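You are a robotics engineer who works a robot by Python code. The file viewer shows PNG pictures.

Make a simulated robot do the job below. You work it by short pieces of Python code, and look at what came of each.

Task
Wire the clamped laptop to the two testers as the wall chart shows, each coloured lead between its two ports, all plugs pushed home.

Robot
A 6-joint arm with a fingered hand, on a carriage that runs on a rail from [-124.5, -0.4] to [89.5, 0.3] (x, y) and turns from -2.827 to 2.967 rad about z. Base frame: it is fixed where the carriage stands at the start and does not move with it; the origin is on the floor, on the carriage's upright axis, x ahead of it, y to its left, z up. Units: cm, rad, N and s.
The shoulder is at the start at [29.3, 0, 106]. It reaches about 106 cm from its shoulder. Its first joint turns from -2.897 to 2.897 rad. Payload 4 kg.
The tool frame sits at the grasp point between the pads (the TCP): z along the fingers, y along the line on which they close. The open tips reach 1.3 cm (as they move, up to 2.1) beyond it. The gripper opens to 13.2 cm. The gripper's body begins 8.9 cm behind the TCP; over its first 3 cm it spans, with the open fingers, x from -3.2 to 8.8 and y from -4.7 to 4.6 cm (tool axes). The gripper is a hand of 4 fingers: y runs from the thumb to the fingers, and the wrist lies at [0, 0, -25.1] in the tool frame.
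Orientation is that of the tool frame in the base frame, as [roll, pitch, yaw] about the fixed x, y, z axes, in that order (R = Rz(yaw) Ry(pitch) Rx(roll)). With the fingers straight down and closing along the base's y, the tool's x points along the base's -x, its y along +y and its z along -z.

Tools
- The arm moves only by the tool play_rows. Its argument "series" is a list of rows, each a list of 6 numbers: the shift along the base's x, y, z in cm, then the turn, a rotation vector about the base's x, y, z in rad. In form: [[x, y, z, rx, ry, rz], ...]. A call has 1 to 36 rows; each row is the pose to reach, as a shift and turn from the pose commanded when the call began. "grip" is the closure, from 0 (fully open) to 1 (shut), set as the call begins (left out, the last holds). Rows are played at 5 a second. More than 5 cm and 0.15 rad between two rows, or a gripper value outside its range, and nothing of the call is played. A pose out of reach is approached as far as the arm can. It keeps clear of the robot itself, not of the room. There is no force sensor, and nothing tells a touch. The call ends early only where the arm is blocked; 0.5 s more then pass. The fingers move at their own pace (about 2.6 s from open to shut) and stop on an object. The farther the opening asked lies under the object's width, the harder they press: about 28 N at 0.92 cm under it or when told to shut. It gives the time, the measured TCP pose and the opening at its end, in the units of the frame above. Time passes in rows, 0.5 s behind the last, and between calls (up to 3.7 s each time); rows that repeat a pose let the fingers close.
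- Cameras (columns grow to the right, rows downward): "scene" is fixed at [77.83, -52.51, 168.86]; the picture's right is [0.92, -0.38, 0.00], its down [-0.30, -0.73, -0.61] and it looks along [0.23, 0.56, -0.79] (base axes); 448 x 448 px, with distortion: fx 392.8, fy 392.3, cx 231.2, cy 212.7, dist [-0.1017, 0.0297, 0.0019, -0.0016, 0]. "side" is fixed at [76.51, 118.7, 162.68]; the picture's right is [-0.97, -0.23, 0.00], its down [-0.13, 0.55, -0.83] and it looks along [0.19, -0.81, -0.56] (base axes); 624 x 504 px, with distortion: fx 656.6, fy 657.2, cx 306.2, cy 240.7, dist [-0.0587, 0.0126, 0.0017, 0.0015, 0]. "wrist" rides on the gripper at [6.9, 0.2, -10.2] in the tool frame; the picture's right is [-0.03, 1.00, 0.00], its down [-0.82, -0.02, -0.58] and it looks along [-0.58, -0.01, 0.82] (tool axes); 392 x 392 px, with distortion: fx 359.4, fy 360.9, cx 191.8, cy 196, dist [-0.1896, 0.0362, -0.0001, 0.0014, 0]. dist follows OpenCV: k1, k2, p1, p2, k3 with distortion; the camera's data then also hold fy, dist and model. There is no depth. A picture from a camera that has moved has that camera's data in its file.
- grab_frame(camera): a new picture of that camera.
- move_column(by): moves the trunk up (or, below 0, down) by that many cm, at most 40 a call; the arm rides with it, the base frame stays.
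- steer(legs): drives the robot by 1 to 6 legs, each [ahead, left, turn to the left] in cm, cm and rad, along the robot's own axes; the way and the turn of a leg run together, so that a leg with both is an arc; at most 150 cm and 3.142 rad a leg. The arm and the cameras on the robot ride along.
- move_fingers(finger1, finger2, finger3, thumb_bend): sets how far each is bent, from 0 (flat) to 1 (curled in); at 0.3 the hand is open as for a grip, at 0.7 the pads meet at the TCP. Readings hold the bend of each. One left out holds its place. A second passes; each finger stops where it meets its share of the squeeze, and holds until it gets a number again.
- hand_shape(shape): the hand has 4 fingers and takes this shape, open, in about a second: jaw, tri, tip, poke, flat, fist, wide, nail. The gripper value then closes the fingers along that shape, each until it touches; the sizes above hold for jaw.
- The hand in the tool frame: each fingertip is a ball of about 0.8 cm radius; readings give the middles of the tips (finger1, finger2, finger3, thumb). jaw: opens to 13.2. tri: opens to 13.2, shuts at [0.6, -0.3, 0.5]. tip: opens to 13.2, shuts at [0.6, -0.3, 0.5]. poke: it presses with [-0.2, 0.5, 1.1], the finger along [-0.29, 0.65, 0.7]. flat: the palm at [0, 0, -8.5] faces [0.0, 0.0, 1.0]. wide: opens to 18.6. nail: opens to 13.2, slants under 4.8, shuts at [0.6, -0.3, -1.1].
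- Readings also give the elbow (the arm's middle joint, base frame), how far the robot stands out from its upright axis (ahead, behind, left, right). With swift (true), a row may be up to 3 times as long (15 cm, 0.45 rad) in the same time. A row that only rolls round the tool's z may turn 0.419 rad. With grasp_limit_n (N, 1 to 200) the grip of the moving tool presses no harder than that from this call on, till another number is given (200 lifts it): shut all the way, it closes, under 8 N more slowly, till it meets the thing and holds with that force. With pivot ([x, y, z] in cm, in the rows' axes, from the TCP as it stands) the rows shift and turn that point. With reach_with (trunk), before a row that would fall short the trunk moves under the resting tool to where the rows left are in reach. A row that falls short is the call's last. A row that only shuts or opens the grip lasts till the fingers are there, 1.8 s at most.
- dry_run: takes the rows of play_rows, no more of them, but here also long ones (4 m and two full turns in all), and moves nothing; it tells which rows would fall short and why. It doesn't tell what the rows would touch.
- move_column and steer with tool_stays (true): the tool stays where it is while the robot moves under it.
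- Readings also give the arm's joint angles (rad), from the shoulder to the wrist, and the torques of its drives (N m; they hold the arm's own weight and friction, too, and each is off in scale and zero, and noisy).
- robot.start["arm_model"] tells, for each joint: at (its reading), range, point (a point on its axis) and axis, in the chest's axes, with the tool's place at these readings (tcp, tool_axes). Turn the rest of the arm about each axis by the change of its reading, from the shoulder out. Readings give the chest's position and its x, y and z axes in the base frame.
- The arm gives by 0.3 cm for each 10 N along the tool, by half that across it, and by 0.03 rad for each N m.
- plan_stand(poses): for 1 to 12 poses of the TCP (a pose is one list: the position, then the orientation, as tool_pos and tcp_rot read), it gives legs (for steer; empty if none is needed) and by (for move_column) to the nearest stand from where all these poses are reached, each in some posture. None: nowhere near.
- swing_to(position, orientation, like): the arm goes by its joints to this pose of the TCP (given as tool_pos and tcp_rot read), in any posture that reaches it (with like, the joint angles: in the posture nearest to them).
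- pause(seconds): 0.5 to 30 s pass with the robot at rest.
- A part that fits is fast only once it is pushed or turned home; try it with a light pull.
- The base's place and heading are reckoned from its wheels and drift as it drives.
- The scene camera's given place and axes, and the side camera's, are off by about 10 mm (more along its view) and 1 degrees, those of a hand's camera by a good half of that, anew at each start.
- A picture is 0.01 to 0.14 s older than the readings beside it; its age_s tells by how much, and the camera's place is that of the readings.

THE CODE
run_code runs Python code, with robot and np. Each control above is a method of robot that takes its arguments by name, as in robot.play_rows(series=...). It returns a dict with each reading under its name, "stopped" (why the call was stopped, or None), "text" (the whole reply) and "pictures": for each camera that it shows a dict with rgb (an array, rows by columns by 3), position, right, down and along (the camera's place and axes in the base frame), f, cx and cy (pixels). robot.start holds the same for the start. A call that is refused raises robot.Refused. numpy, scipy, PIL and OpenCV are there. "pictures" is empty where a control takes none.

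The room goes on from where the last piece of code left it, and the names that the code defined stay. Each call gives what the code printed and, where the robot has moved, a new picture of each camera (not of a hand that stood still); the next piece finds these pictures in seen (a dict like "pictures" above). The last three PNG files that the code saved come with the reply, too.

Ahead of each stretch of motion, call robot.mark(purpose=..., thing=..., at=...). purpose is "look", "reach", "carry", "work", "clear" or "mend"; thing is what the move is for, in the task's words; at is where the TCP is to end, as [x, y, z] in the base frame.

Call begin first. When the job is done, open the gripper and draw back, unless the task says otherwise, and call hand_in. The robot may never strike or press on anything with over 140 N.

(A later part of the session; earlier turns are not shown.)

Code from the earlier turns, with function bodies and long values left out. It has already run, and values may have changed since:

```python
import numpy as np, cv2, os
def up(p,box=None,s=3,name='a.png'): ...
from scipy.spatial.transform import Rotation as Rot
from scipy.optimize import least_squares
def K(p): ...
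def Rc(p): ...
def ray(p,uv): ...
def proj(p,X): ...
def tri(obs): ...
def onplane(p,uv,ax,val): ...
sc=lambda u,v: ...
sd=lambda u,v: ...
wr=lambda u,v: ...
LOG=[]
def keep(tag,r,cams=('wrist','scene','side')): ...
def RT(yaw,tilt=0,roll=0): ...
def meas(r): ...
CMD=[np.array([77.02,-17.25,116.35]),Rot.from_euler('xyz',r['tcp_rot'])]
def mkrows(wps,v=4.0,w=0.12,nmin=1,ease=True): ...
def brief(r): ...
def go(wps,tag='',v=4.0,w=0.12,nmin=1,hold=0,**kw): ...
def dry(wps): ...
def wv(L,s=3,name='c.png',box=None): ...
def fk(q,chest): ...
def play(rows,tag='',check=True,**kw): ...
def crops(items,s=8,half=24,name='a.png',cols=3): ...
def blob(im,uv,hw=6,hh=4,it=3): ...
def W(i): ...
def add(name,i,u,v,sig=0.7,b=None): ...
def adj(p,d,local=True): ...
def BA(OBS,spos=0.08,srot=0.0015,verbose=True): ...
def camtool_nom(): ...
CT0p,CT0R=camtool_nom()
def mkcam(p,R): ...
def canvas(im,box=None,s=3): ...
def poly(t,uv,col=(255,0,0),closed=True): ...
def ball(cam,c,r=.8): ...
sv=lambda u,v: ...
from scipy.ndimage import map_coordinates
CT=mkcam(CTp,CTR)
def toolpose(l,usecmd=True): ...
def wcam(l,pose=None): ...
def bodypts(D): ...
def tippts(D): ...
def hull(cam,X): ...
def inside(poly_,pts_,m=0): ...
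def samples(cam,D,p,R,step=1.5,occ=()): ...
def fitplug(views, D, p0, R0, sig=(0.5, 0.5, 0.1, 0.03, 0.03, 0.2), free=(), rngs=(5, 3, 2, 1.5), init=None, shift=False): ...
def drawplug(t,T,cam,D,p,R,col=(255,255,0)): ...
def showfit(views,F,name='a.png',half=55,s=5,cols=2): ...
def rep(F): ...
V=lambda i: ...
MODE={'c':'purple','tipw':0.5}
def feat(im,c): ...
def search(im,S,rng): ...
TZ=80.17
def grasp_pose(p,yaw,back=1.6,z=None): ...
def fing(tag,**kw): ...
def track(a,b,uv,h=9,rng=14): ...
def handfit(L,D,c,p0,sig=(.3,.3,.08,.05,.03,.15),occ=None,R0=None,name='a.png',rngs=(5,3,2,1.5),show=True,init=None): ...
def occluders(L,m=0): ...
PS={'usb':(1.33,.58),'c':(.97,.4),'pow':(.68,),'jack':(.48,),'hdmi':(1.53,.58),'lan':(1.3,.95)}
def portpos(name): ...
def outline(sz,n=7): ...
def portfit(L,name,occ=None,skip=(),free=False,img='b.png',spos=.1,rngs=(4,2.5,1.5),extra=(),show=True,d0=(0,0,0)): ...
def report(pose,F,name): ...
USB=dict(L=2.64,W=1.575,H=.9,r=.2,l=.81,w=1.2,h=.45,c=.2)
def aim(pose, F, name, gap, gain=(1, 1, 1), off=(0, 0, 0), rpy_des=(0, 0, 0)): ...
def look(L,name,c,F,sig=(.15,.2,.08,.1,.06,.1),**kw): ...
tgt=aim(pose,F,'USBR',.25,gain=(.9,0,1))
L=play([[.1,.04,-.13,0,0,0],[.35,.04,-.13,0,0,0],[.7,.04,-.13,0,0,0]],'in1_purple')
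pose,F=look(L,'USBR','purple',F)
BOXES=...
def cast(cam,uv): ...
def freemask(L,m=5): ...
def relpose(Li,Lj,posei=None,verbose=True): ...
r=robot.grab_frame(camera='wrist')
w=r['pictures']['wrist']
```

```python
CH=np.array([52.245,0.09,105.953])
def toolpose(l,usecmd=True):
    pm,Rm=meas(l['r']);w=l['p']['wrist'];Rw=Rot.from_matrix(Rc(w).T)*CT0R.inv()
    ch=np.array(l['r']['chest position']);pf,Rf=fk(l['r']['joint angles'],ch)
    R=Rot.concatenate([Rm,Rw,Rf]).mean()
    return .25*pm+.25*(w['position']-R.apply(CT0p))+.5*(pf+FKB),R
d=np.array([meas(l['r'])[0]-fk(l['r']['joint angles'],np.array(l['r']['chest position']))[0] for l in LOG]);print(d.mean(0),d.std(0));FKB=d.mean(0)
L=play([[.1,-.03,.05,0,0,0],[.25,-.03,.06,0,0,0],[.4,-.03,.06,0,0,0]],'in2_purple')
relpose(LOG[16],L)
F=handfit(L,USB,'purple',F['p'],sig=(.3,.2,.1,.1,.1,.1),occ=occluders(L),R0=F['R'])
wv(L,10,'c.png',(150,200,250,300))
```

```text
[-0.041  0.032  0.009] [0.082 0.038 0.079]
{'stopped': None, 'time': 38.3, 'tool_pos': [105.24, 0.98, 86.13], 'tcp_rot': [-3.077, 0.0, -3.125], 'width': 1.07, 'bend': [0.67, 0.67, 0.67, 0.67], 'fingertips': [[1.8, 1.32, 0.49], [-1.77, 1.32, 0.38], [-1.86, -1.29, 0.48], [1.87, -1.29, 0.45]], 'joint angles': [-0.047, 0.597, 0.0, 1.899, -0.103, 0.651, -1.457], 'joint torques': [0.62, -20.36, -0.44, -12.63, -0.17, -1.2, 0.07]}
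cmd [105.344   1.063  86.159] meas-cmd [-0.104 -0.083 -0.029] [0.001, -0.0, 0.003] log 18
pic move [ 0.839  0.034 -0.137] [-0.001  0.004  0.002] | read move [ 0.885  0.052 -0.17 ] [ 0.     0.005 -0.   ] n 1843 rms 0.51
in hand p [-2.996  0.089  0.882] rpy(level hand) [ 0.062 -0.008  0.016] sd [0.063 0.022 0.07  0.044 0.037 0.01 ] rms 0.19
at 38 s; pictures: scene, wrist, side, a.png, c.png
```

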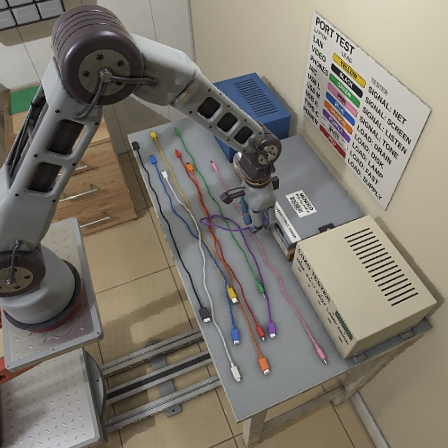

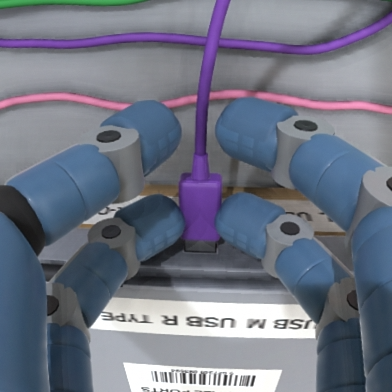

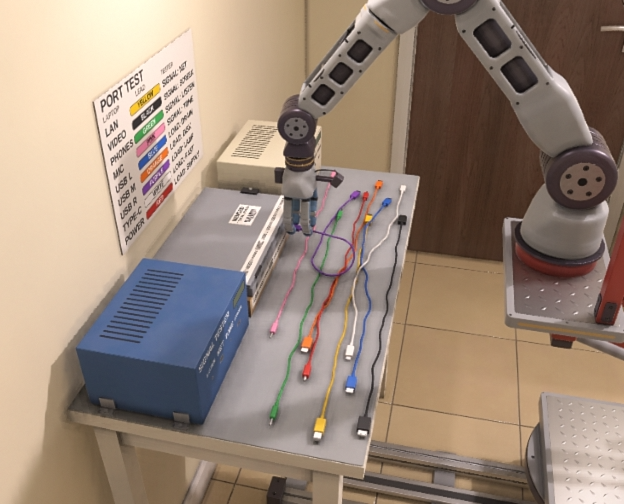

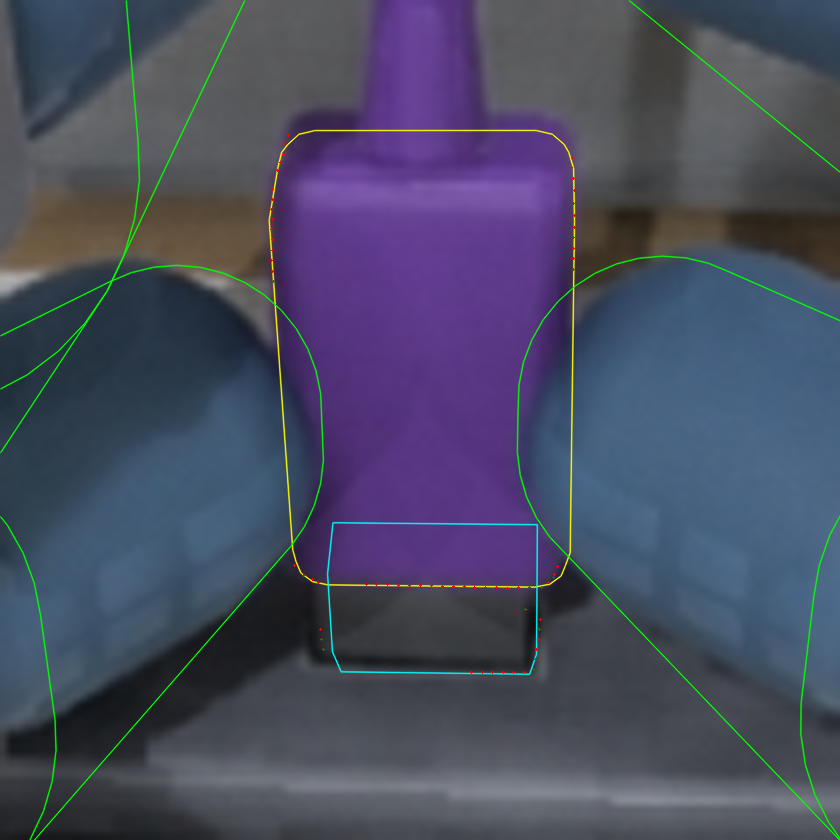

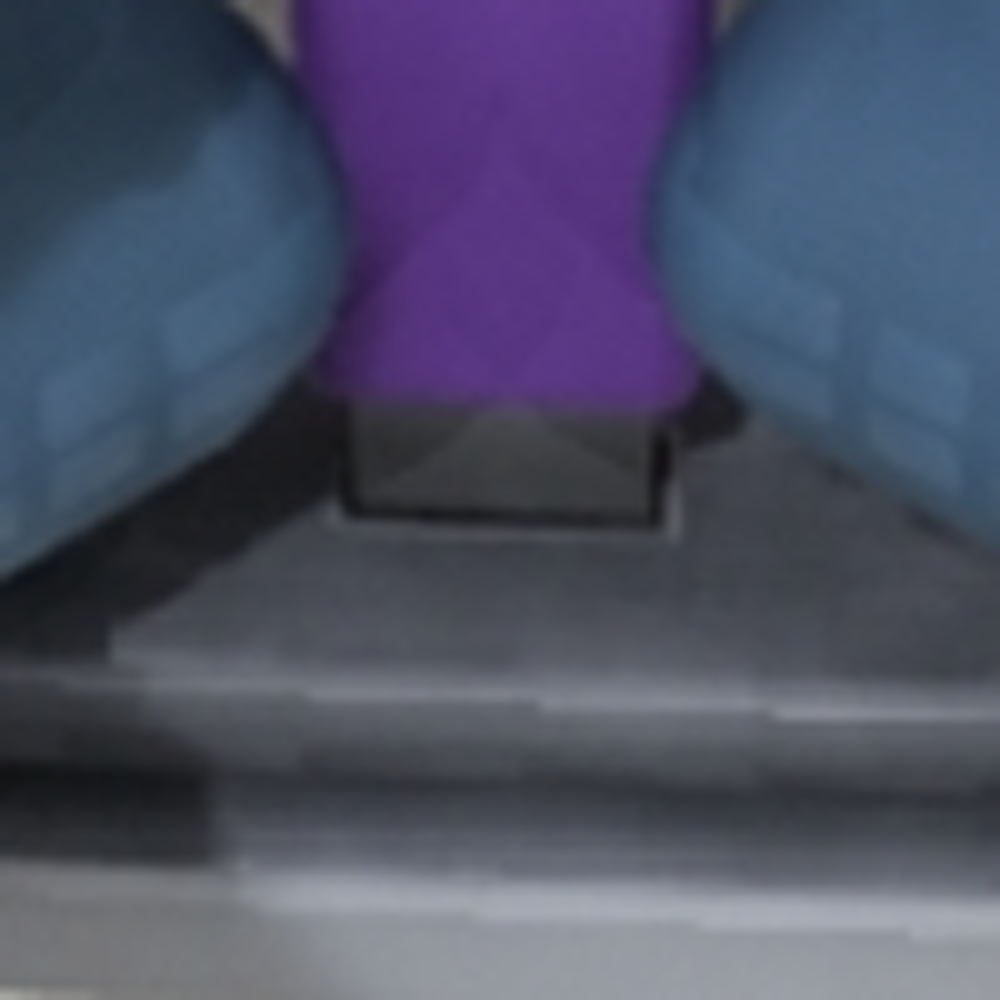

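```python
L=play([[0,0,.1,0,0,0],[0,0,.17,0,0,0],[.05,0,.17,0,0,0],[.12,0,.17,0,0,0]],'in3_purple',grip=0.93,grasp_limit_n=12)
relpose(LOG[16],L)
MODE['tipw']=0.01
F=handfit(L,USB,'purple',F['p'],sig=(.3,.2,.1,.1,.15,.1),occ=occluders(L),R0=F['R'])
wv(L,8,'c.png',(140,150,260,280))
```

```text
{'stopped': None, 'time': 39.6, 'tool_pos': [105.34, 1.27, 86.4], 'tcp_rot': [-3.077, 0.002, -3.125], 'width': 0.99, 'bend': [0.67, 0.66, 0.67, 0.67], 'fingertips': [[1.75, 1.23, 0.51], [-1.78, 1.36, 0.61], [-1.86, -1.29, 0.48], [1.87, -1.29, 0.45]], 'joint angles': [-0.049, 0.595, 0.0, 1.894, -0.103, 0.656, -1.456], 'joint torques': [0.25, -19.65, 0.05, -11.66, -0.02, -0.63, -0.04]}
cmd [105.464   1.063  86.329] meas-cmd [-0.124  0.207  0.071] [0.001, -0.002, 0.003] log 19
pic move [1.008 0.118 0.028] [-0.002  0.002  0.   ] | read move [1.032 0.219 0.053] [-0.001  0.004 -0.   ] n 1678 rms 0.44
in hand p [-2.796  0.026  0.959] rpy(level hand) [ 0.082 -0.133 -0.012] sd [0.05  0.058 0.057 0.05  0.046 0.027] rms 0.14
at 40 s; pictures: scene, wrist, side, a.png, c.png
```

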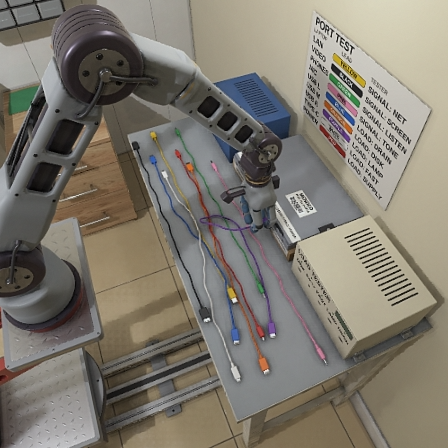

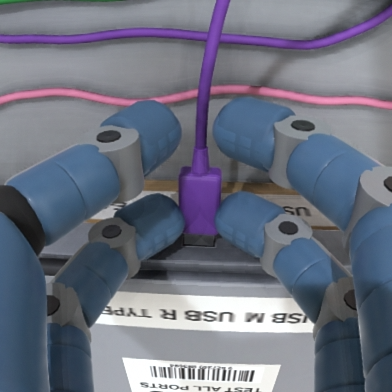

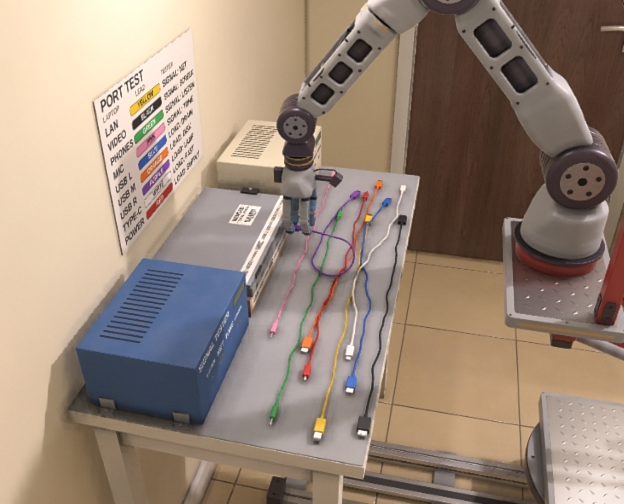

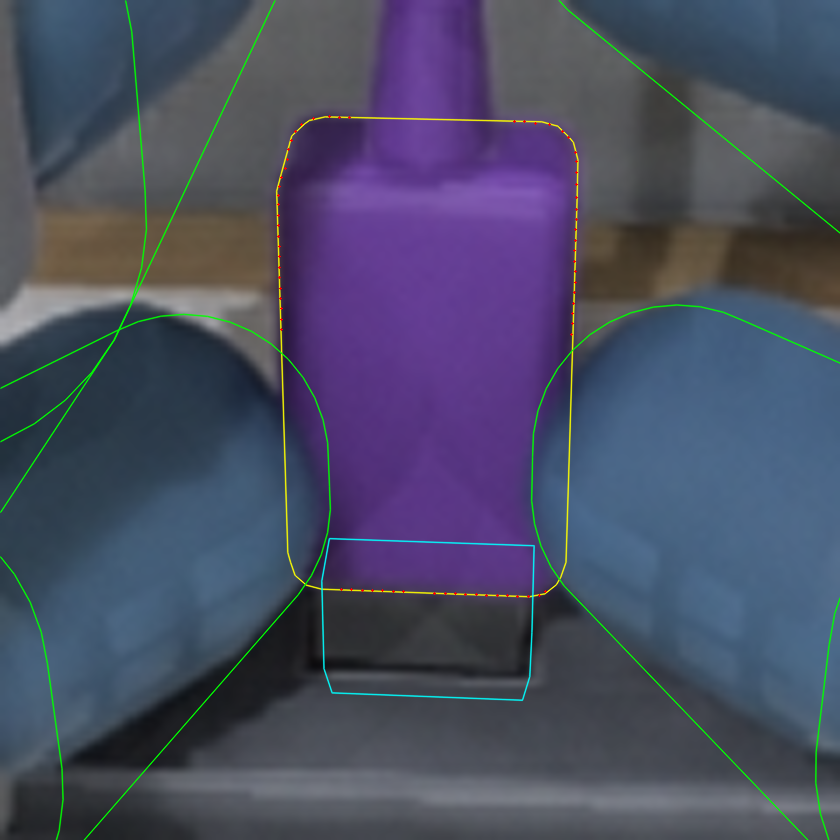

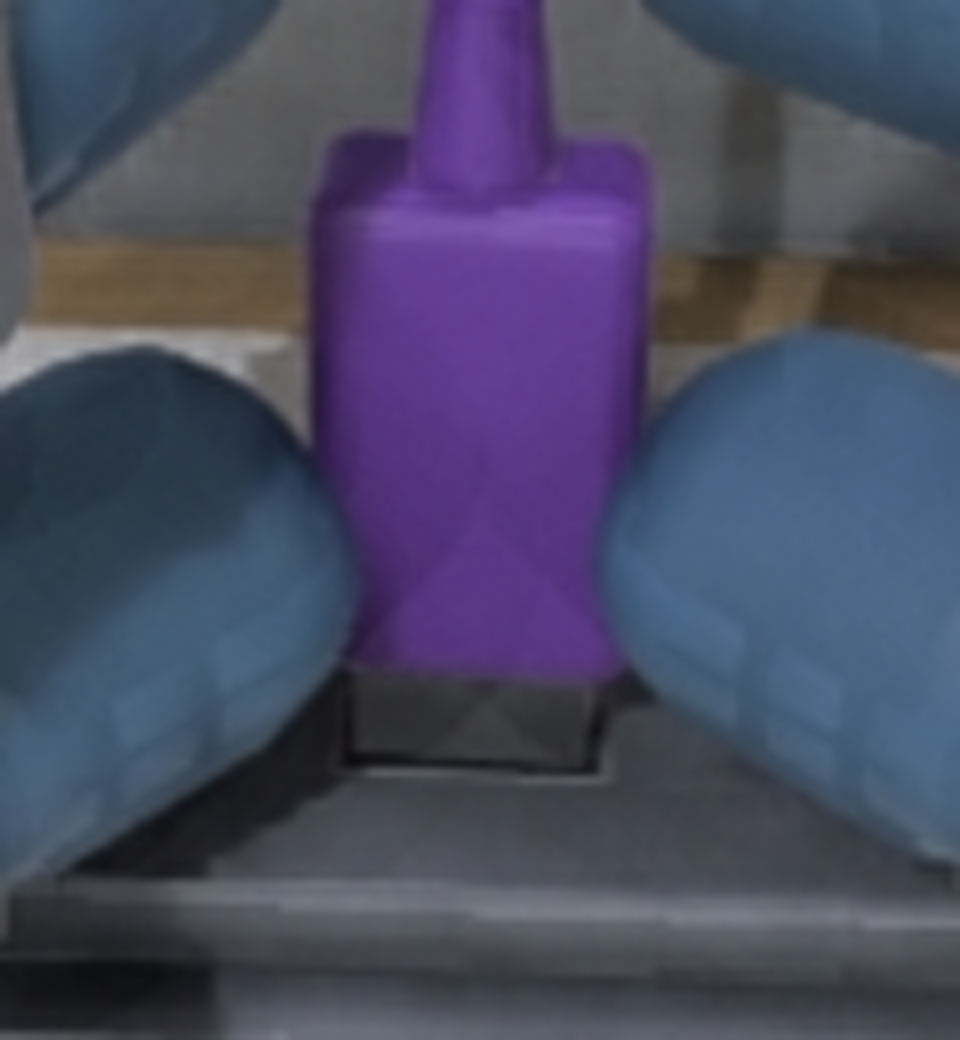

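```python
L=play([[0,-.03,.12,0,0,0],[0,-.05,.25,0,0,0],[.05,-.05,.28,0,0,0],[.2,-.05,.28,0,0,0],[.35,-.05,.28,0,0,0]],'in4_purple',grip=0.965,grasp_limit_n=12)
relpose(LOG[16],L)
F=handfit(L,USB,'purple',F['p'],sig=(.3,.2,.1,.1,.15,.1),occ=occluders(L),R0=F['R'])
wv(L,8,'c.png',(140,150,260,280))
```

```text
{'stopped': None, 'time': 41.1, 'tool_pos': [105.62, 1.06, 86.54], 'tcp_rot': [-3.077, 0.0, -3.123], 'width': 0.75, 'bend': [0.72, 0.69, 0.7, 0.68], 'fingertips': [[1.81, 0.4, 0.29], [-1.82, 1.04, 0.48], [-1.8, -0.98, 0.46], [1.74, -0.74, 0.29]], 'joint angles': [-0.047, 0.597, 0.0, 1.881, -0.099, 0.67, -1.461], 'joint torques': [0.74, -20.44, -0.08, -11.94, -0.22, -0.77, 0.06]}
cmd [105.814   1.013  86.609] meas-cmd [-0.194  0.047 -0.069] [0.001, -0.0, 0.005] log 20
pic move [1.289 0.052 0.318] [-0.001  0.006  0.002] | read move [1.28  0.109 0.265] [0.    0.006 0.001] n 1492 rms 0.53
in hand p [-2.796  0.01   0.96 ] rpy(level hand) [ 0.079 -0.134 -0.   ] sd [0.3   0.09  0.1   0.099 0.15  0.047] rms 0.03
at 41 s; pictures: scene, wrist, side, a.png, c.png
```

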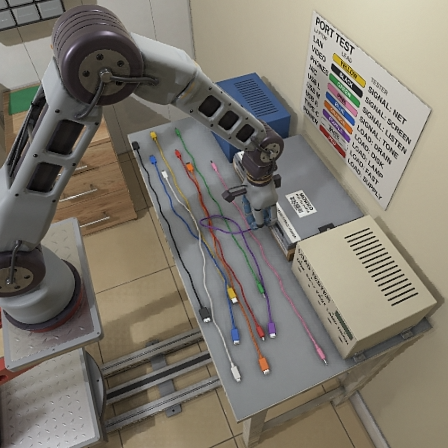

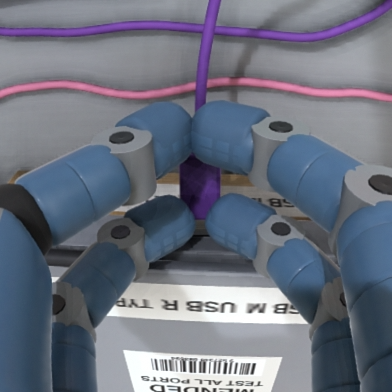

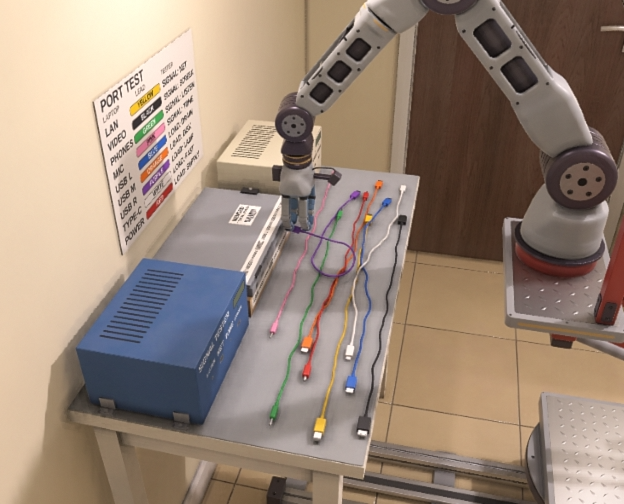

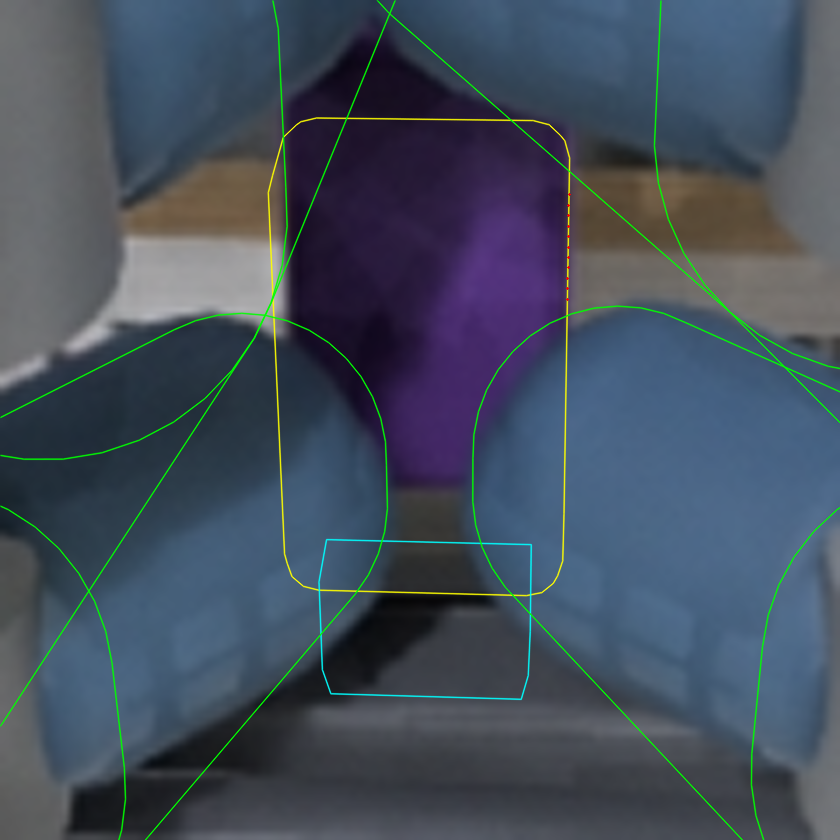

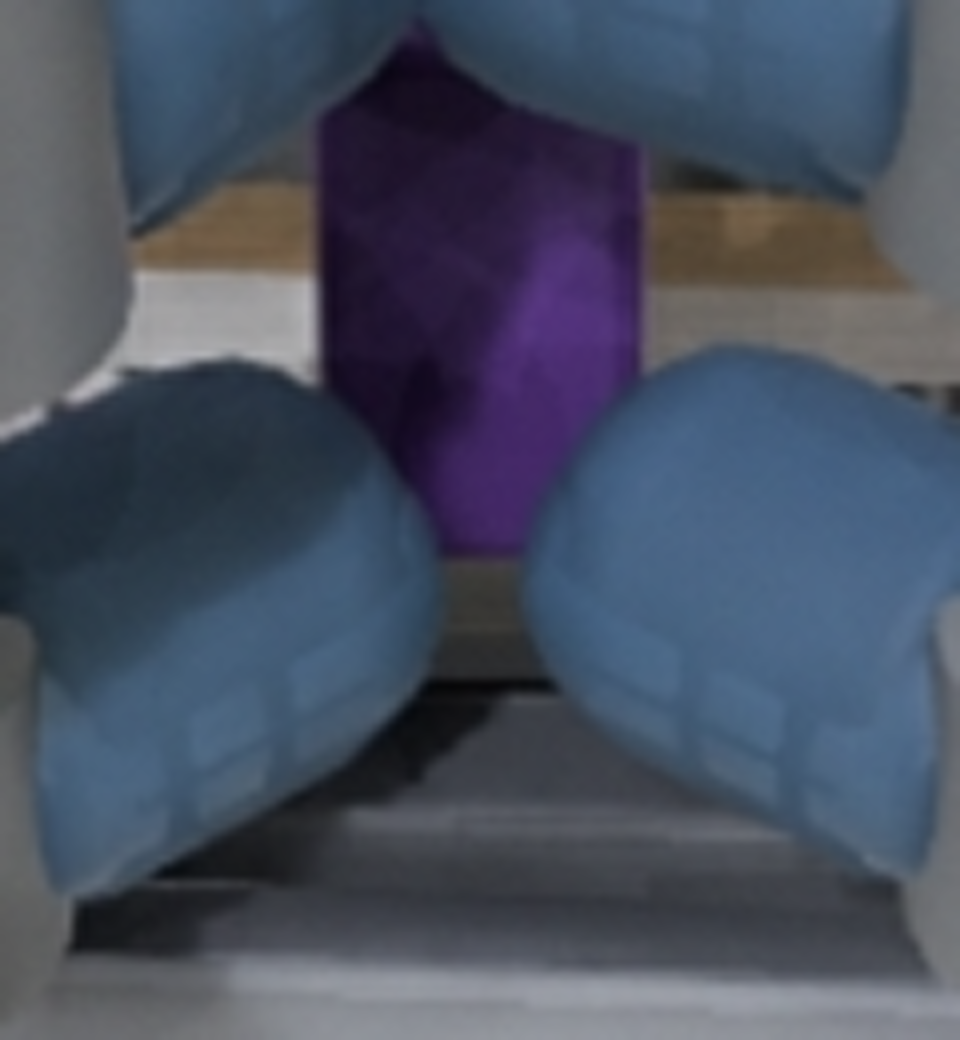

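```python
up(L['p']['side'],(265,190,365,280),10,'b.png')
robot.mark(purpose='mend',thing='purple plug slipped from the pinch: open to grip it anew',at=CMD[0].tolist())
L=play([[0,0,0,0,0,0]]*3,'open_purple2',grip=0.8,grasp_limit_n=5)
wv(L,3,'c.png')
up(L['p']['side'],(265,190,365,280),10,'a.png')
```

```text
{'stopped': None, 'time': 42.4, 'tool_pos': [105.84, 1.05, 86.59], 'tcp_rot': [-3.077, 0.002, -3.125], 'width': 2.67, 'bend': [0.62, 0.62, 0.62, 0.62], 'fingertips': [[1.87, 2.07, 0.51], [-1.81, 2.1, 0.51], [-1.78, -2.21, 0.51], [1.79, -2.07, 0.52]], 'joint angles': [-0.047, 0.597, 0.0, 1.878, -0.101, 0.668, -1.459], 'joint torques': [-0.42, -20.59, -0.31, -9.5, 0.0, -0.09, 0.04]}
cmd [105.814   1.013  86.609] meas-cmd [ 0.026  0.037 -0.019] [0.001, -0.002, 0.003] log 21
at 43 s; pictures: scene, wrist, side, b.png, c.png, a.png
```

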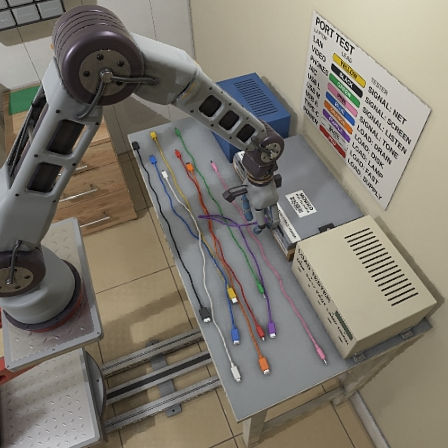

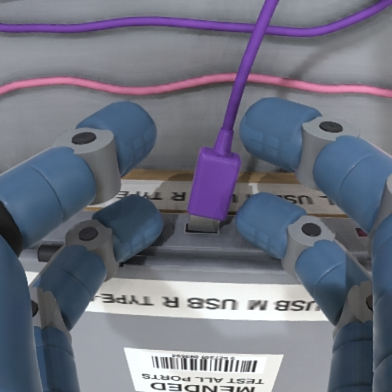

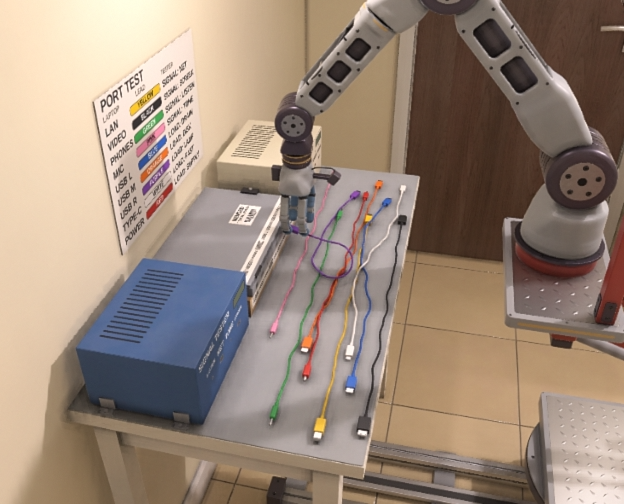

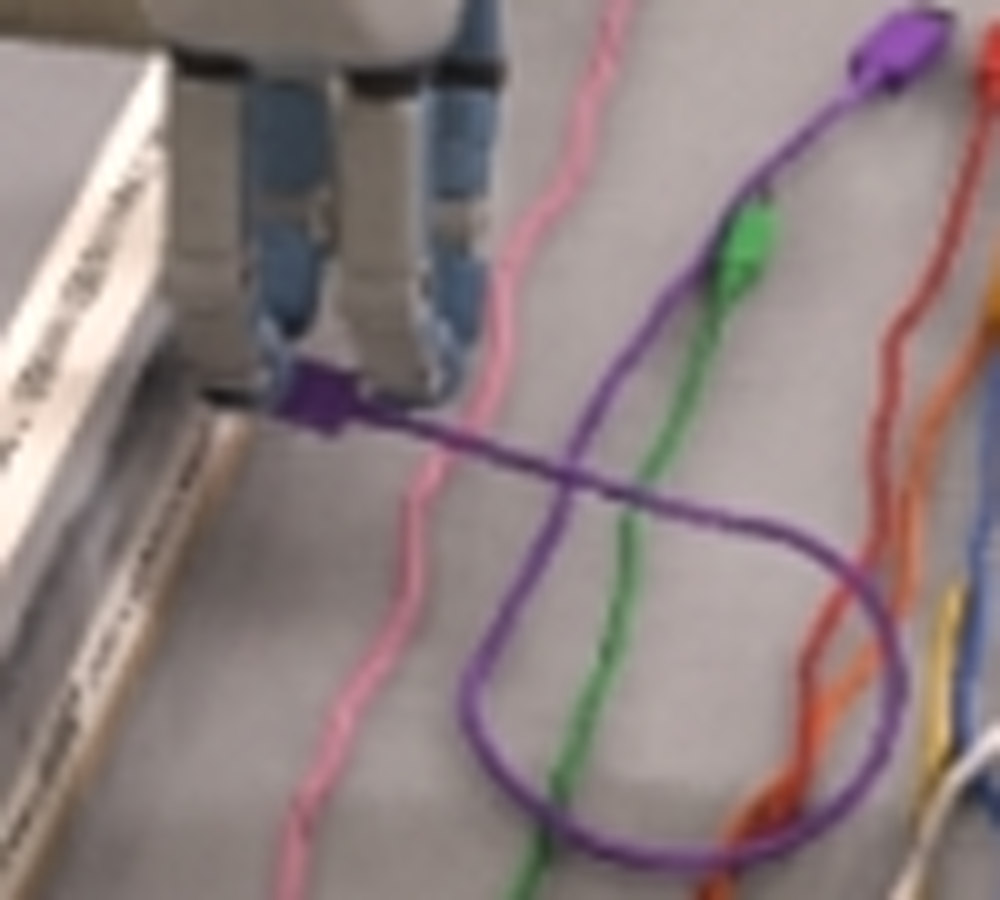

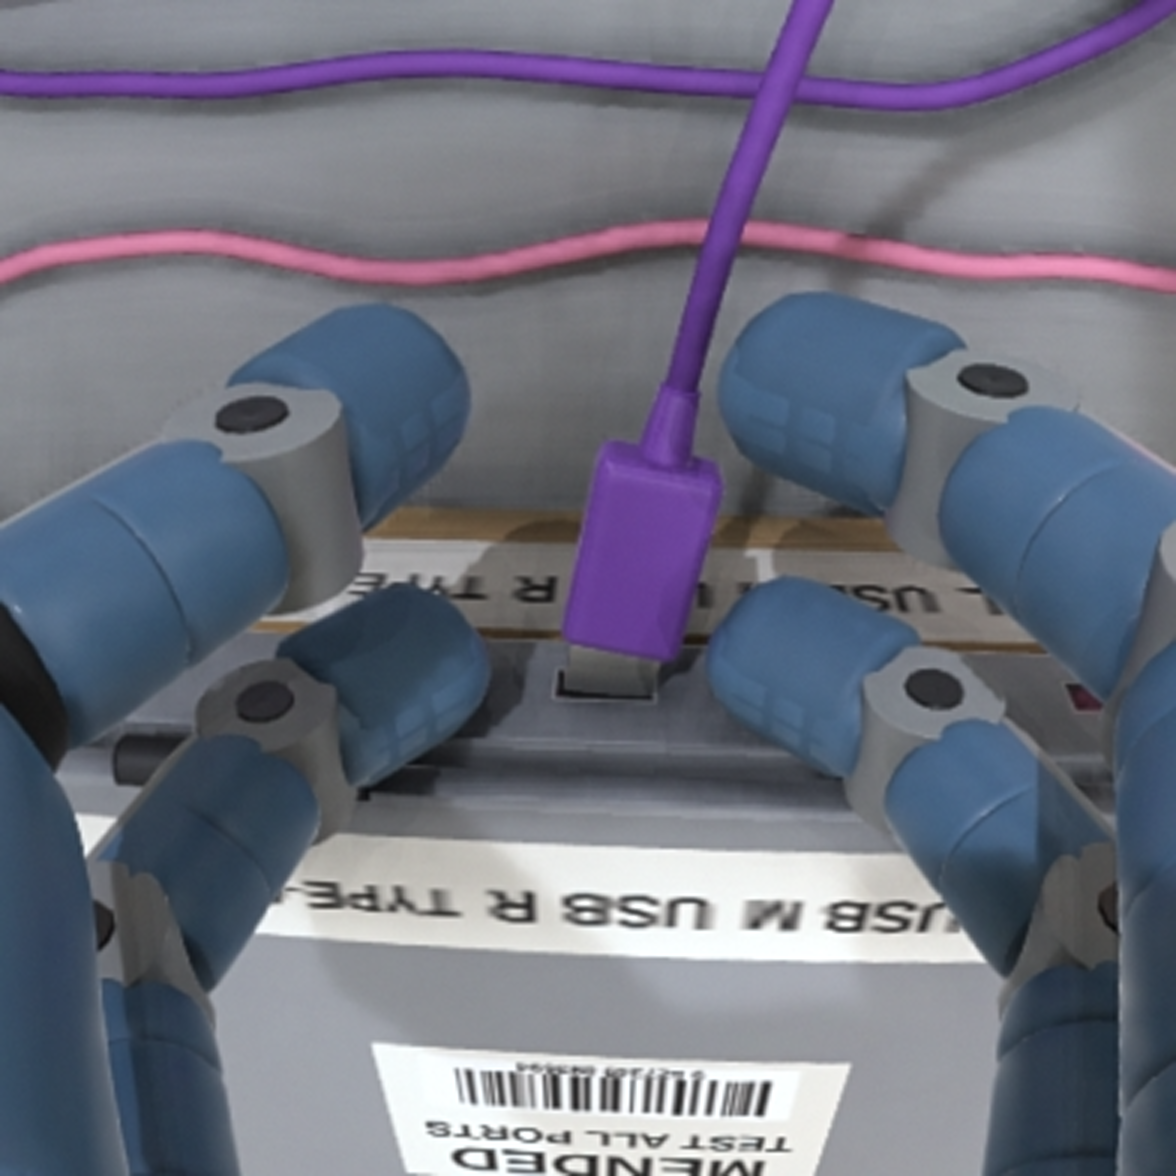

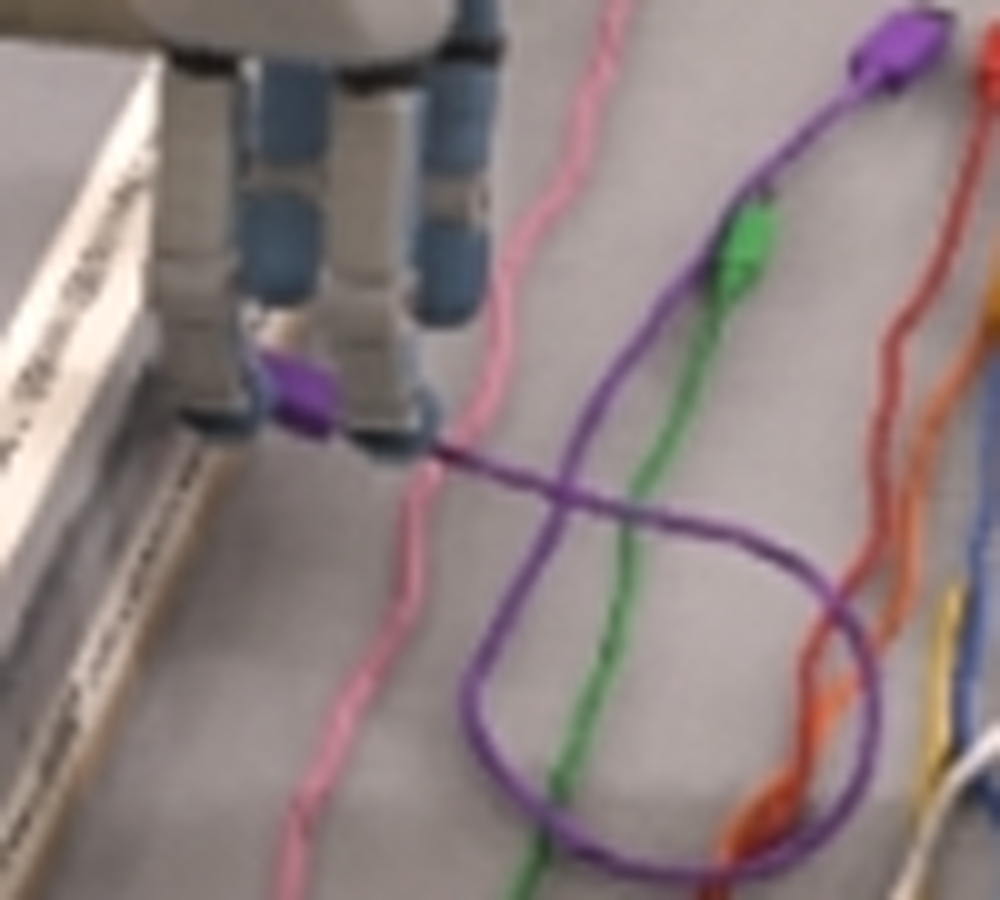

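```python
pose=relpose(LOG[16],L,posei=(np.array([104.23,1.056,86.23]),toolpose(LOG[16])[1]))
pose=portfit(L,'USBR',extra=[np.array([[188,190],[226,190],[219,231],[189,231]])])
MODE['tipw']=.01
R0=RT(0).inv()*Rot.from_euler('xyz',[0.07,-.18,-.2])
F=handfit(L,USB,'purple',[-2.2,.3,1.4],sig=(.3,.2,.3,.1,.15,.1),occ=occluders(L),R0=R0,rngs=(8,5,3,2,1.5))
report(pose,F,'USBR')
```

```text
pic move [1.461 0.037 0.322] [-0.002  0.002 -0.001] | read move [1.542 0.069 0.31 ] [ 0.     0.002 -0.   ] n 1689 rms 0.54
port fit: tool [105.827   1.092  86.594] shift [0.005 0.044 0.   ] sd [0.099 0.019 0.1  ] rot [ 0. -0.  0.] dsize [0. 0.] n 4 rms 0.11
in hand p [-2.217  0.278  1.281] rpy(level hand) [ 0.106 -0.167 -0.221] sd [0.047 0.014 0.08  0.042 0.081 0.012] rms 0.11
tip - port [0.096 0.021 0.213] plug rpy [ 0.045 -0.184 -0.194] body front - face -0.69
at 43 s; pictures: b.png, a.png
```

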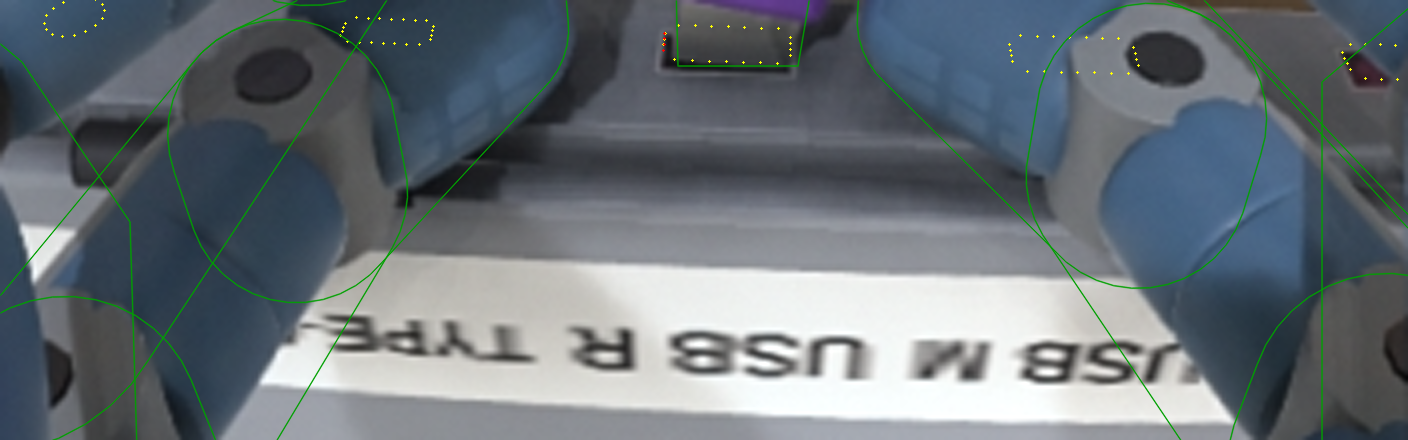

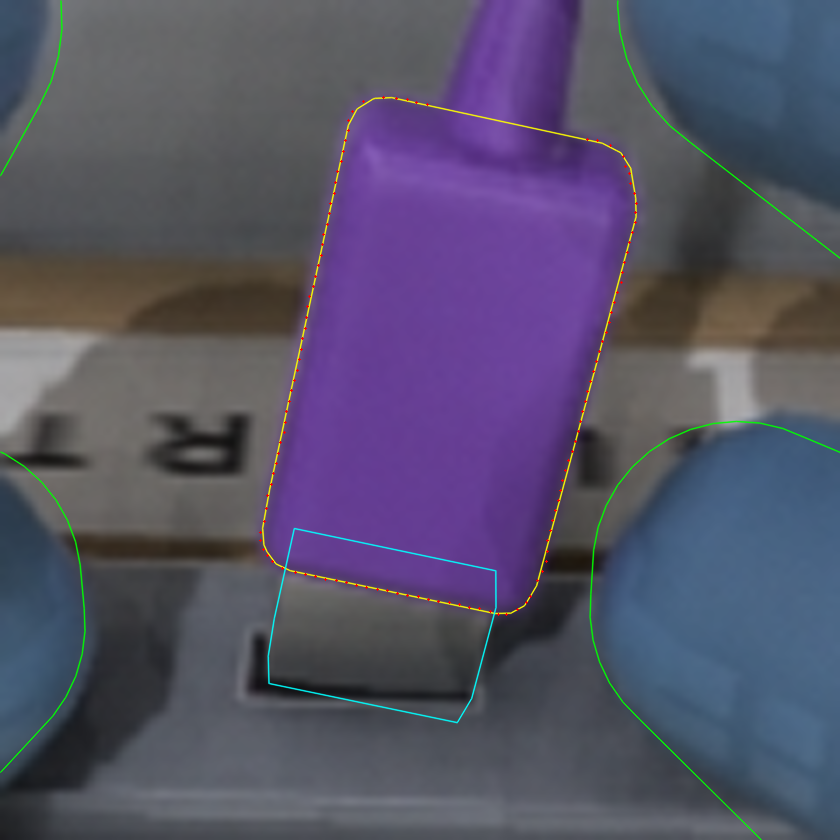

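```python
pose=(np.array([105.69,1.093,86.55]),toolpose(L)[1])
pw=pose[0]+pose[1].apply([-2.3,.28,1.37]);Rw=pose[1]*F['R'];print(pw,Rw.as_euler('xyz'))
Rg=RT(-.19,.17);pinch=pw+Rw.apply([-1.7,0,0]);pg=pinch-Rg.apply([-1.8,0,.58]);tgt=CMD[0]+pg-pose[0];print(pg,tgt-CMD[0])
robot.mark(purpose='mend',thing='grip the purple plug anew at mid-height',at=tgt.tolist())
L=go([(tgt,Rg)],'regrip_purple',nmin=4,grasp_limit_n=20)
F=handfit(L,USB,'purple',[-3.5,0,.58],sig=(.3,.2,.3,.1,.1,.1),occ=occluders(L),rngs=(8,5,3,2,1.5))
wv(L,3,'c.png')
```

```text
[107.991   1.323  85.172] [ 0.045 -0.184 -0.194]
[104.512   1.999  85.128] [-1.178  0.906 -1.422]
{'stopped': None, 'time': 44.2, 'tool_pos': [104.66, 2.0, 85.25], 'tcp_rot': [3.141, 0.17, 2.951], 'width': 2.69, 'bend': [0.62, 0.62, 0.62, 0.62], 'fingertips': [[1.87, 2.07, 0.51], [-1.81, 2.1, 0.51], [-1.78, -2.21, 0.51], [1.79, -2.07, 0.52]], 'joint angles': [-0.054, 0.546, 0.0, 2.053, -0.108, 0.377, -1.23], 'joint torques': [-0.39, -18.74, -0.31, -8.9, 0.09, -0.11, -0.02]}
cmd [104.636   1.919  85.187] meas-cmd [0.024 0.081 0.063] [0.001, -0.0, -0.0] log 22
in hand p [-3.317 -0.043  0.458] rpy(level hand) [ 0.011  0.008 -0.006] sd [0.067 0.024 0.065 0.038 0.026 0.012] rms 0.19
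at 44 s; pictures: scene, wrist, side, a.png, c.png
```

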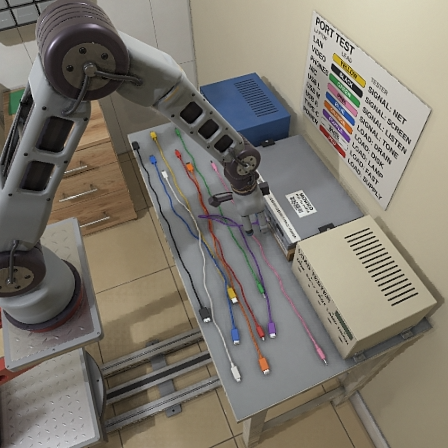

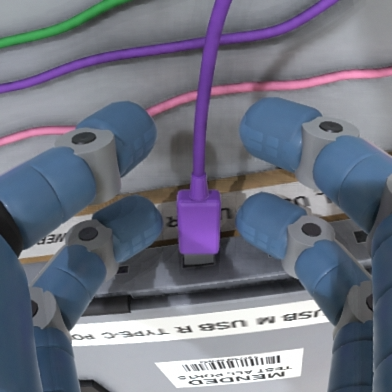

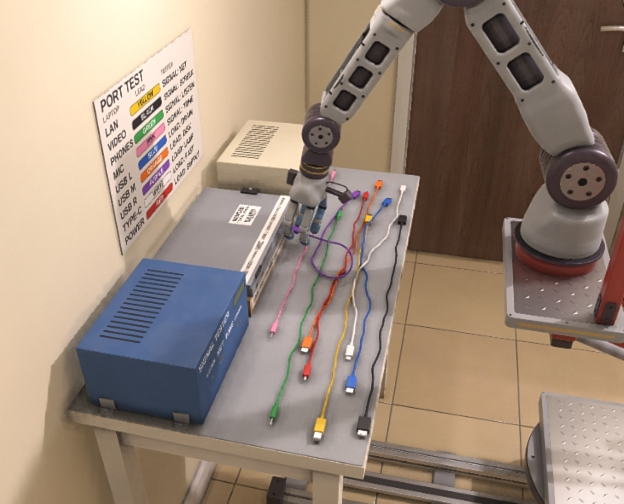

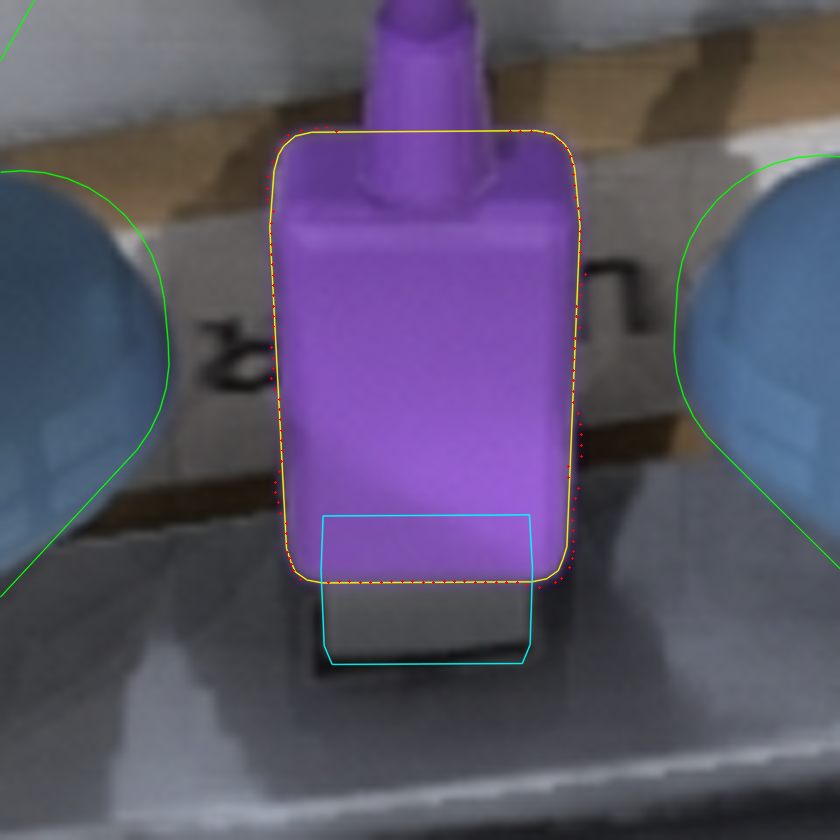

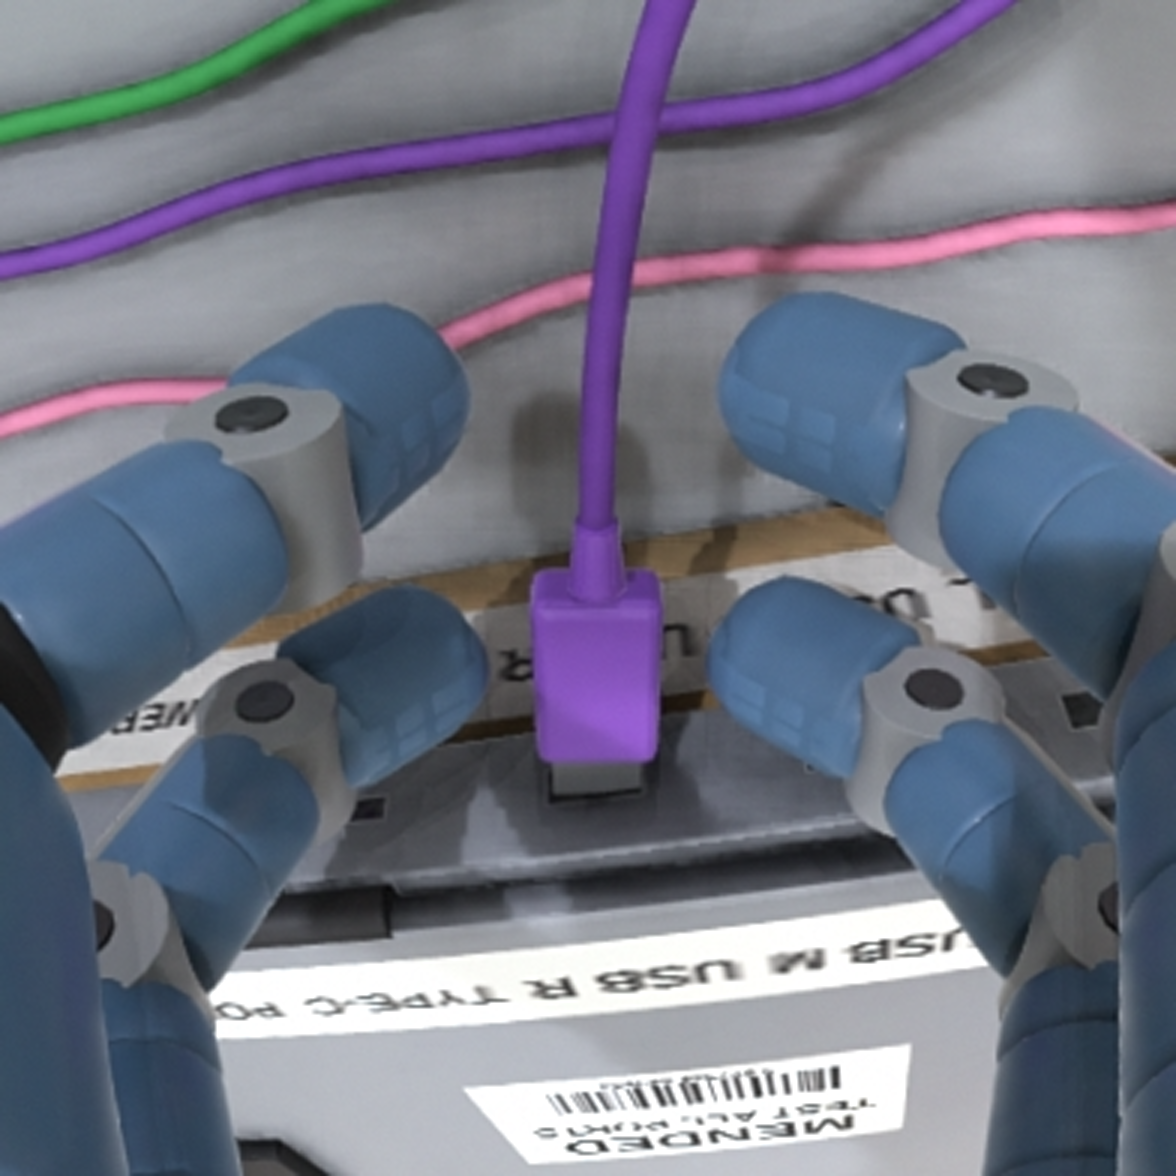

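```python
L=fing('pinch_purple4',finger2=0.72,finger3=0.72)
F=handfit(L,USB,'purple',[-3.38,-.04,.52],sig=(.2,.2,.1,.1,.1,.1),occ=occluders(L))
wv(L,8,'c.png',(140,160,260,290))
```

```text
{'stopped': None, 'time': 45.3, 'tool_pos': [104.64, 2.0, 85.25], 'tcp_rot': [3.141, 0.169, 2.953], 'width': 2.66, 'bend': [0.62, 0.66, 0.66, 0.62], 'fingertips': [[1.87, 2.07, 0.51], [-1.75, 1.43, 0.61], [-1.78, -1.35, 0.58], [1.79, -2.07, 0.52]], 'joint angles': [-0.054, 0.546, 0.0, 2.053, -0.106, 0.379, -1.232], 'joint torques': [-0.07, -19.09, -0.42, -8.72, -0.02, -0.31, 0.07]}
log 23
in hand p [-3.314 -0.068  0.491] rpy(level hand) [ 0.03  -0.039 -0.019] sd [0.076 0.032 0.069 0.047 0.035 0.018] rms 0.17
at 45 s; pictures: scene, wrist, side, a.png, c.png
```

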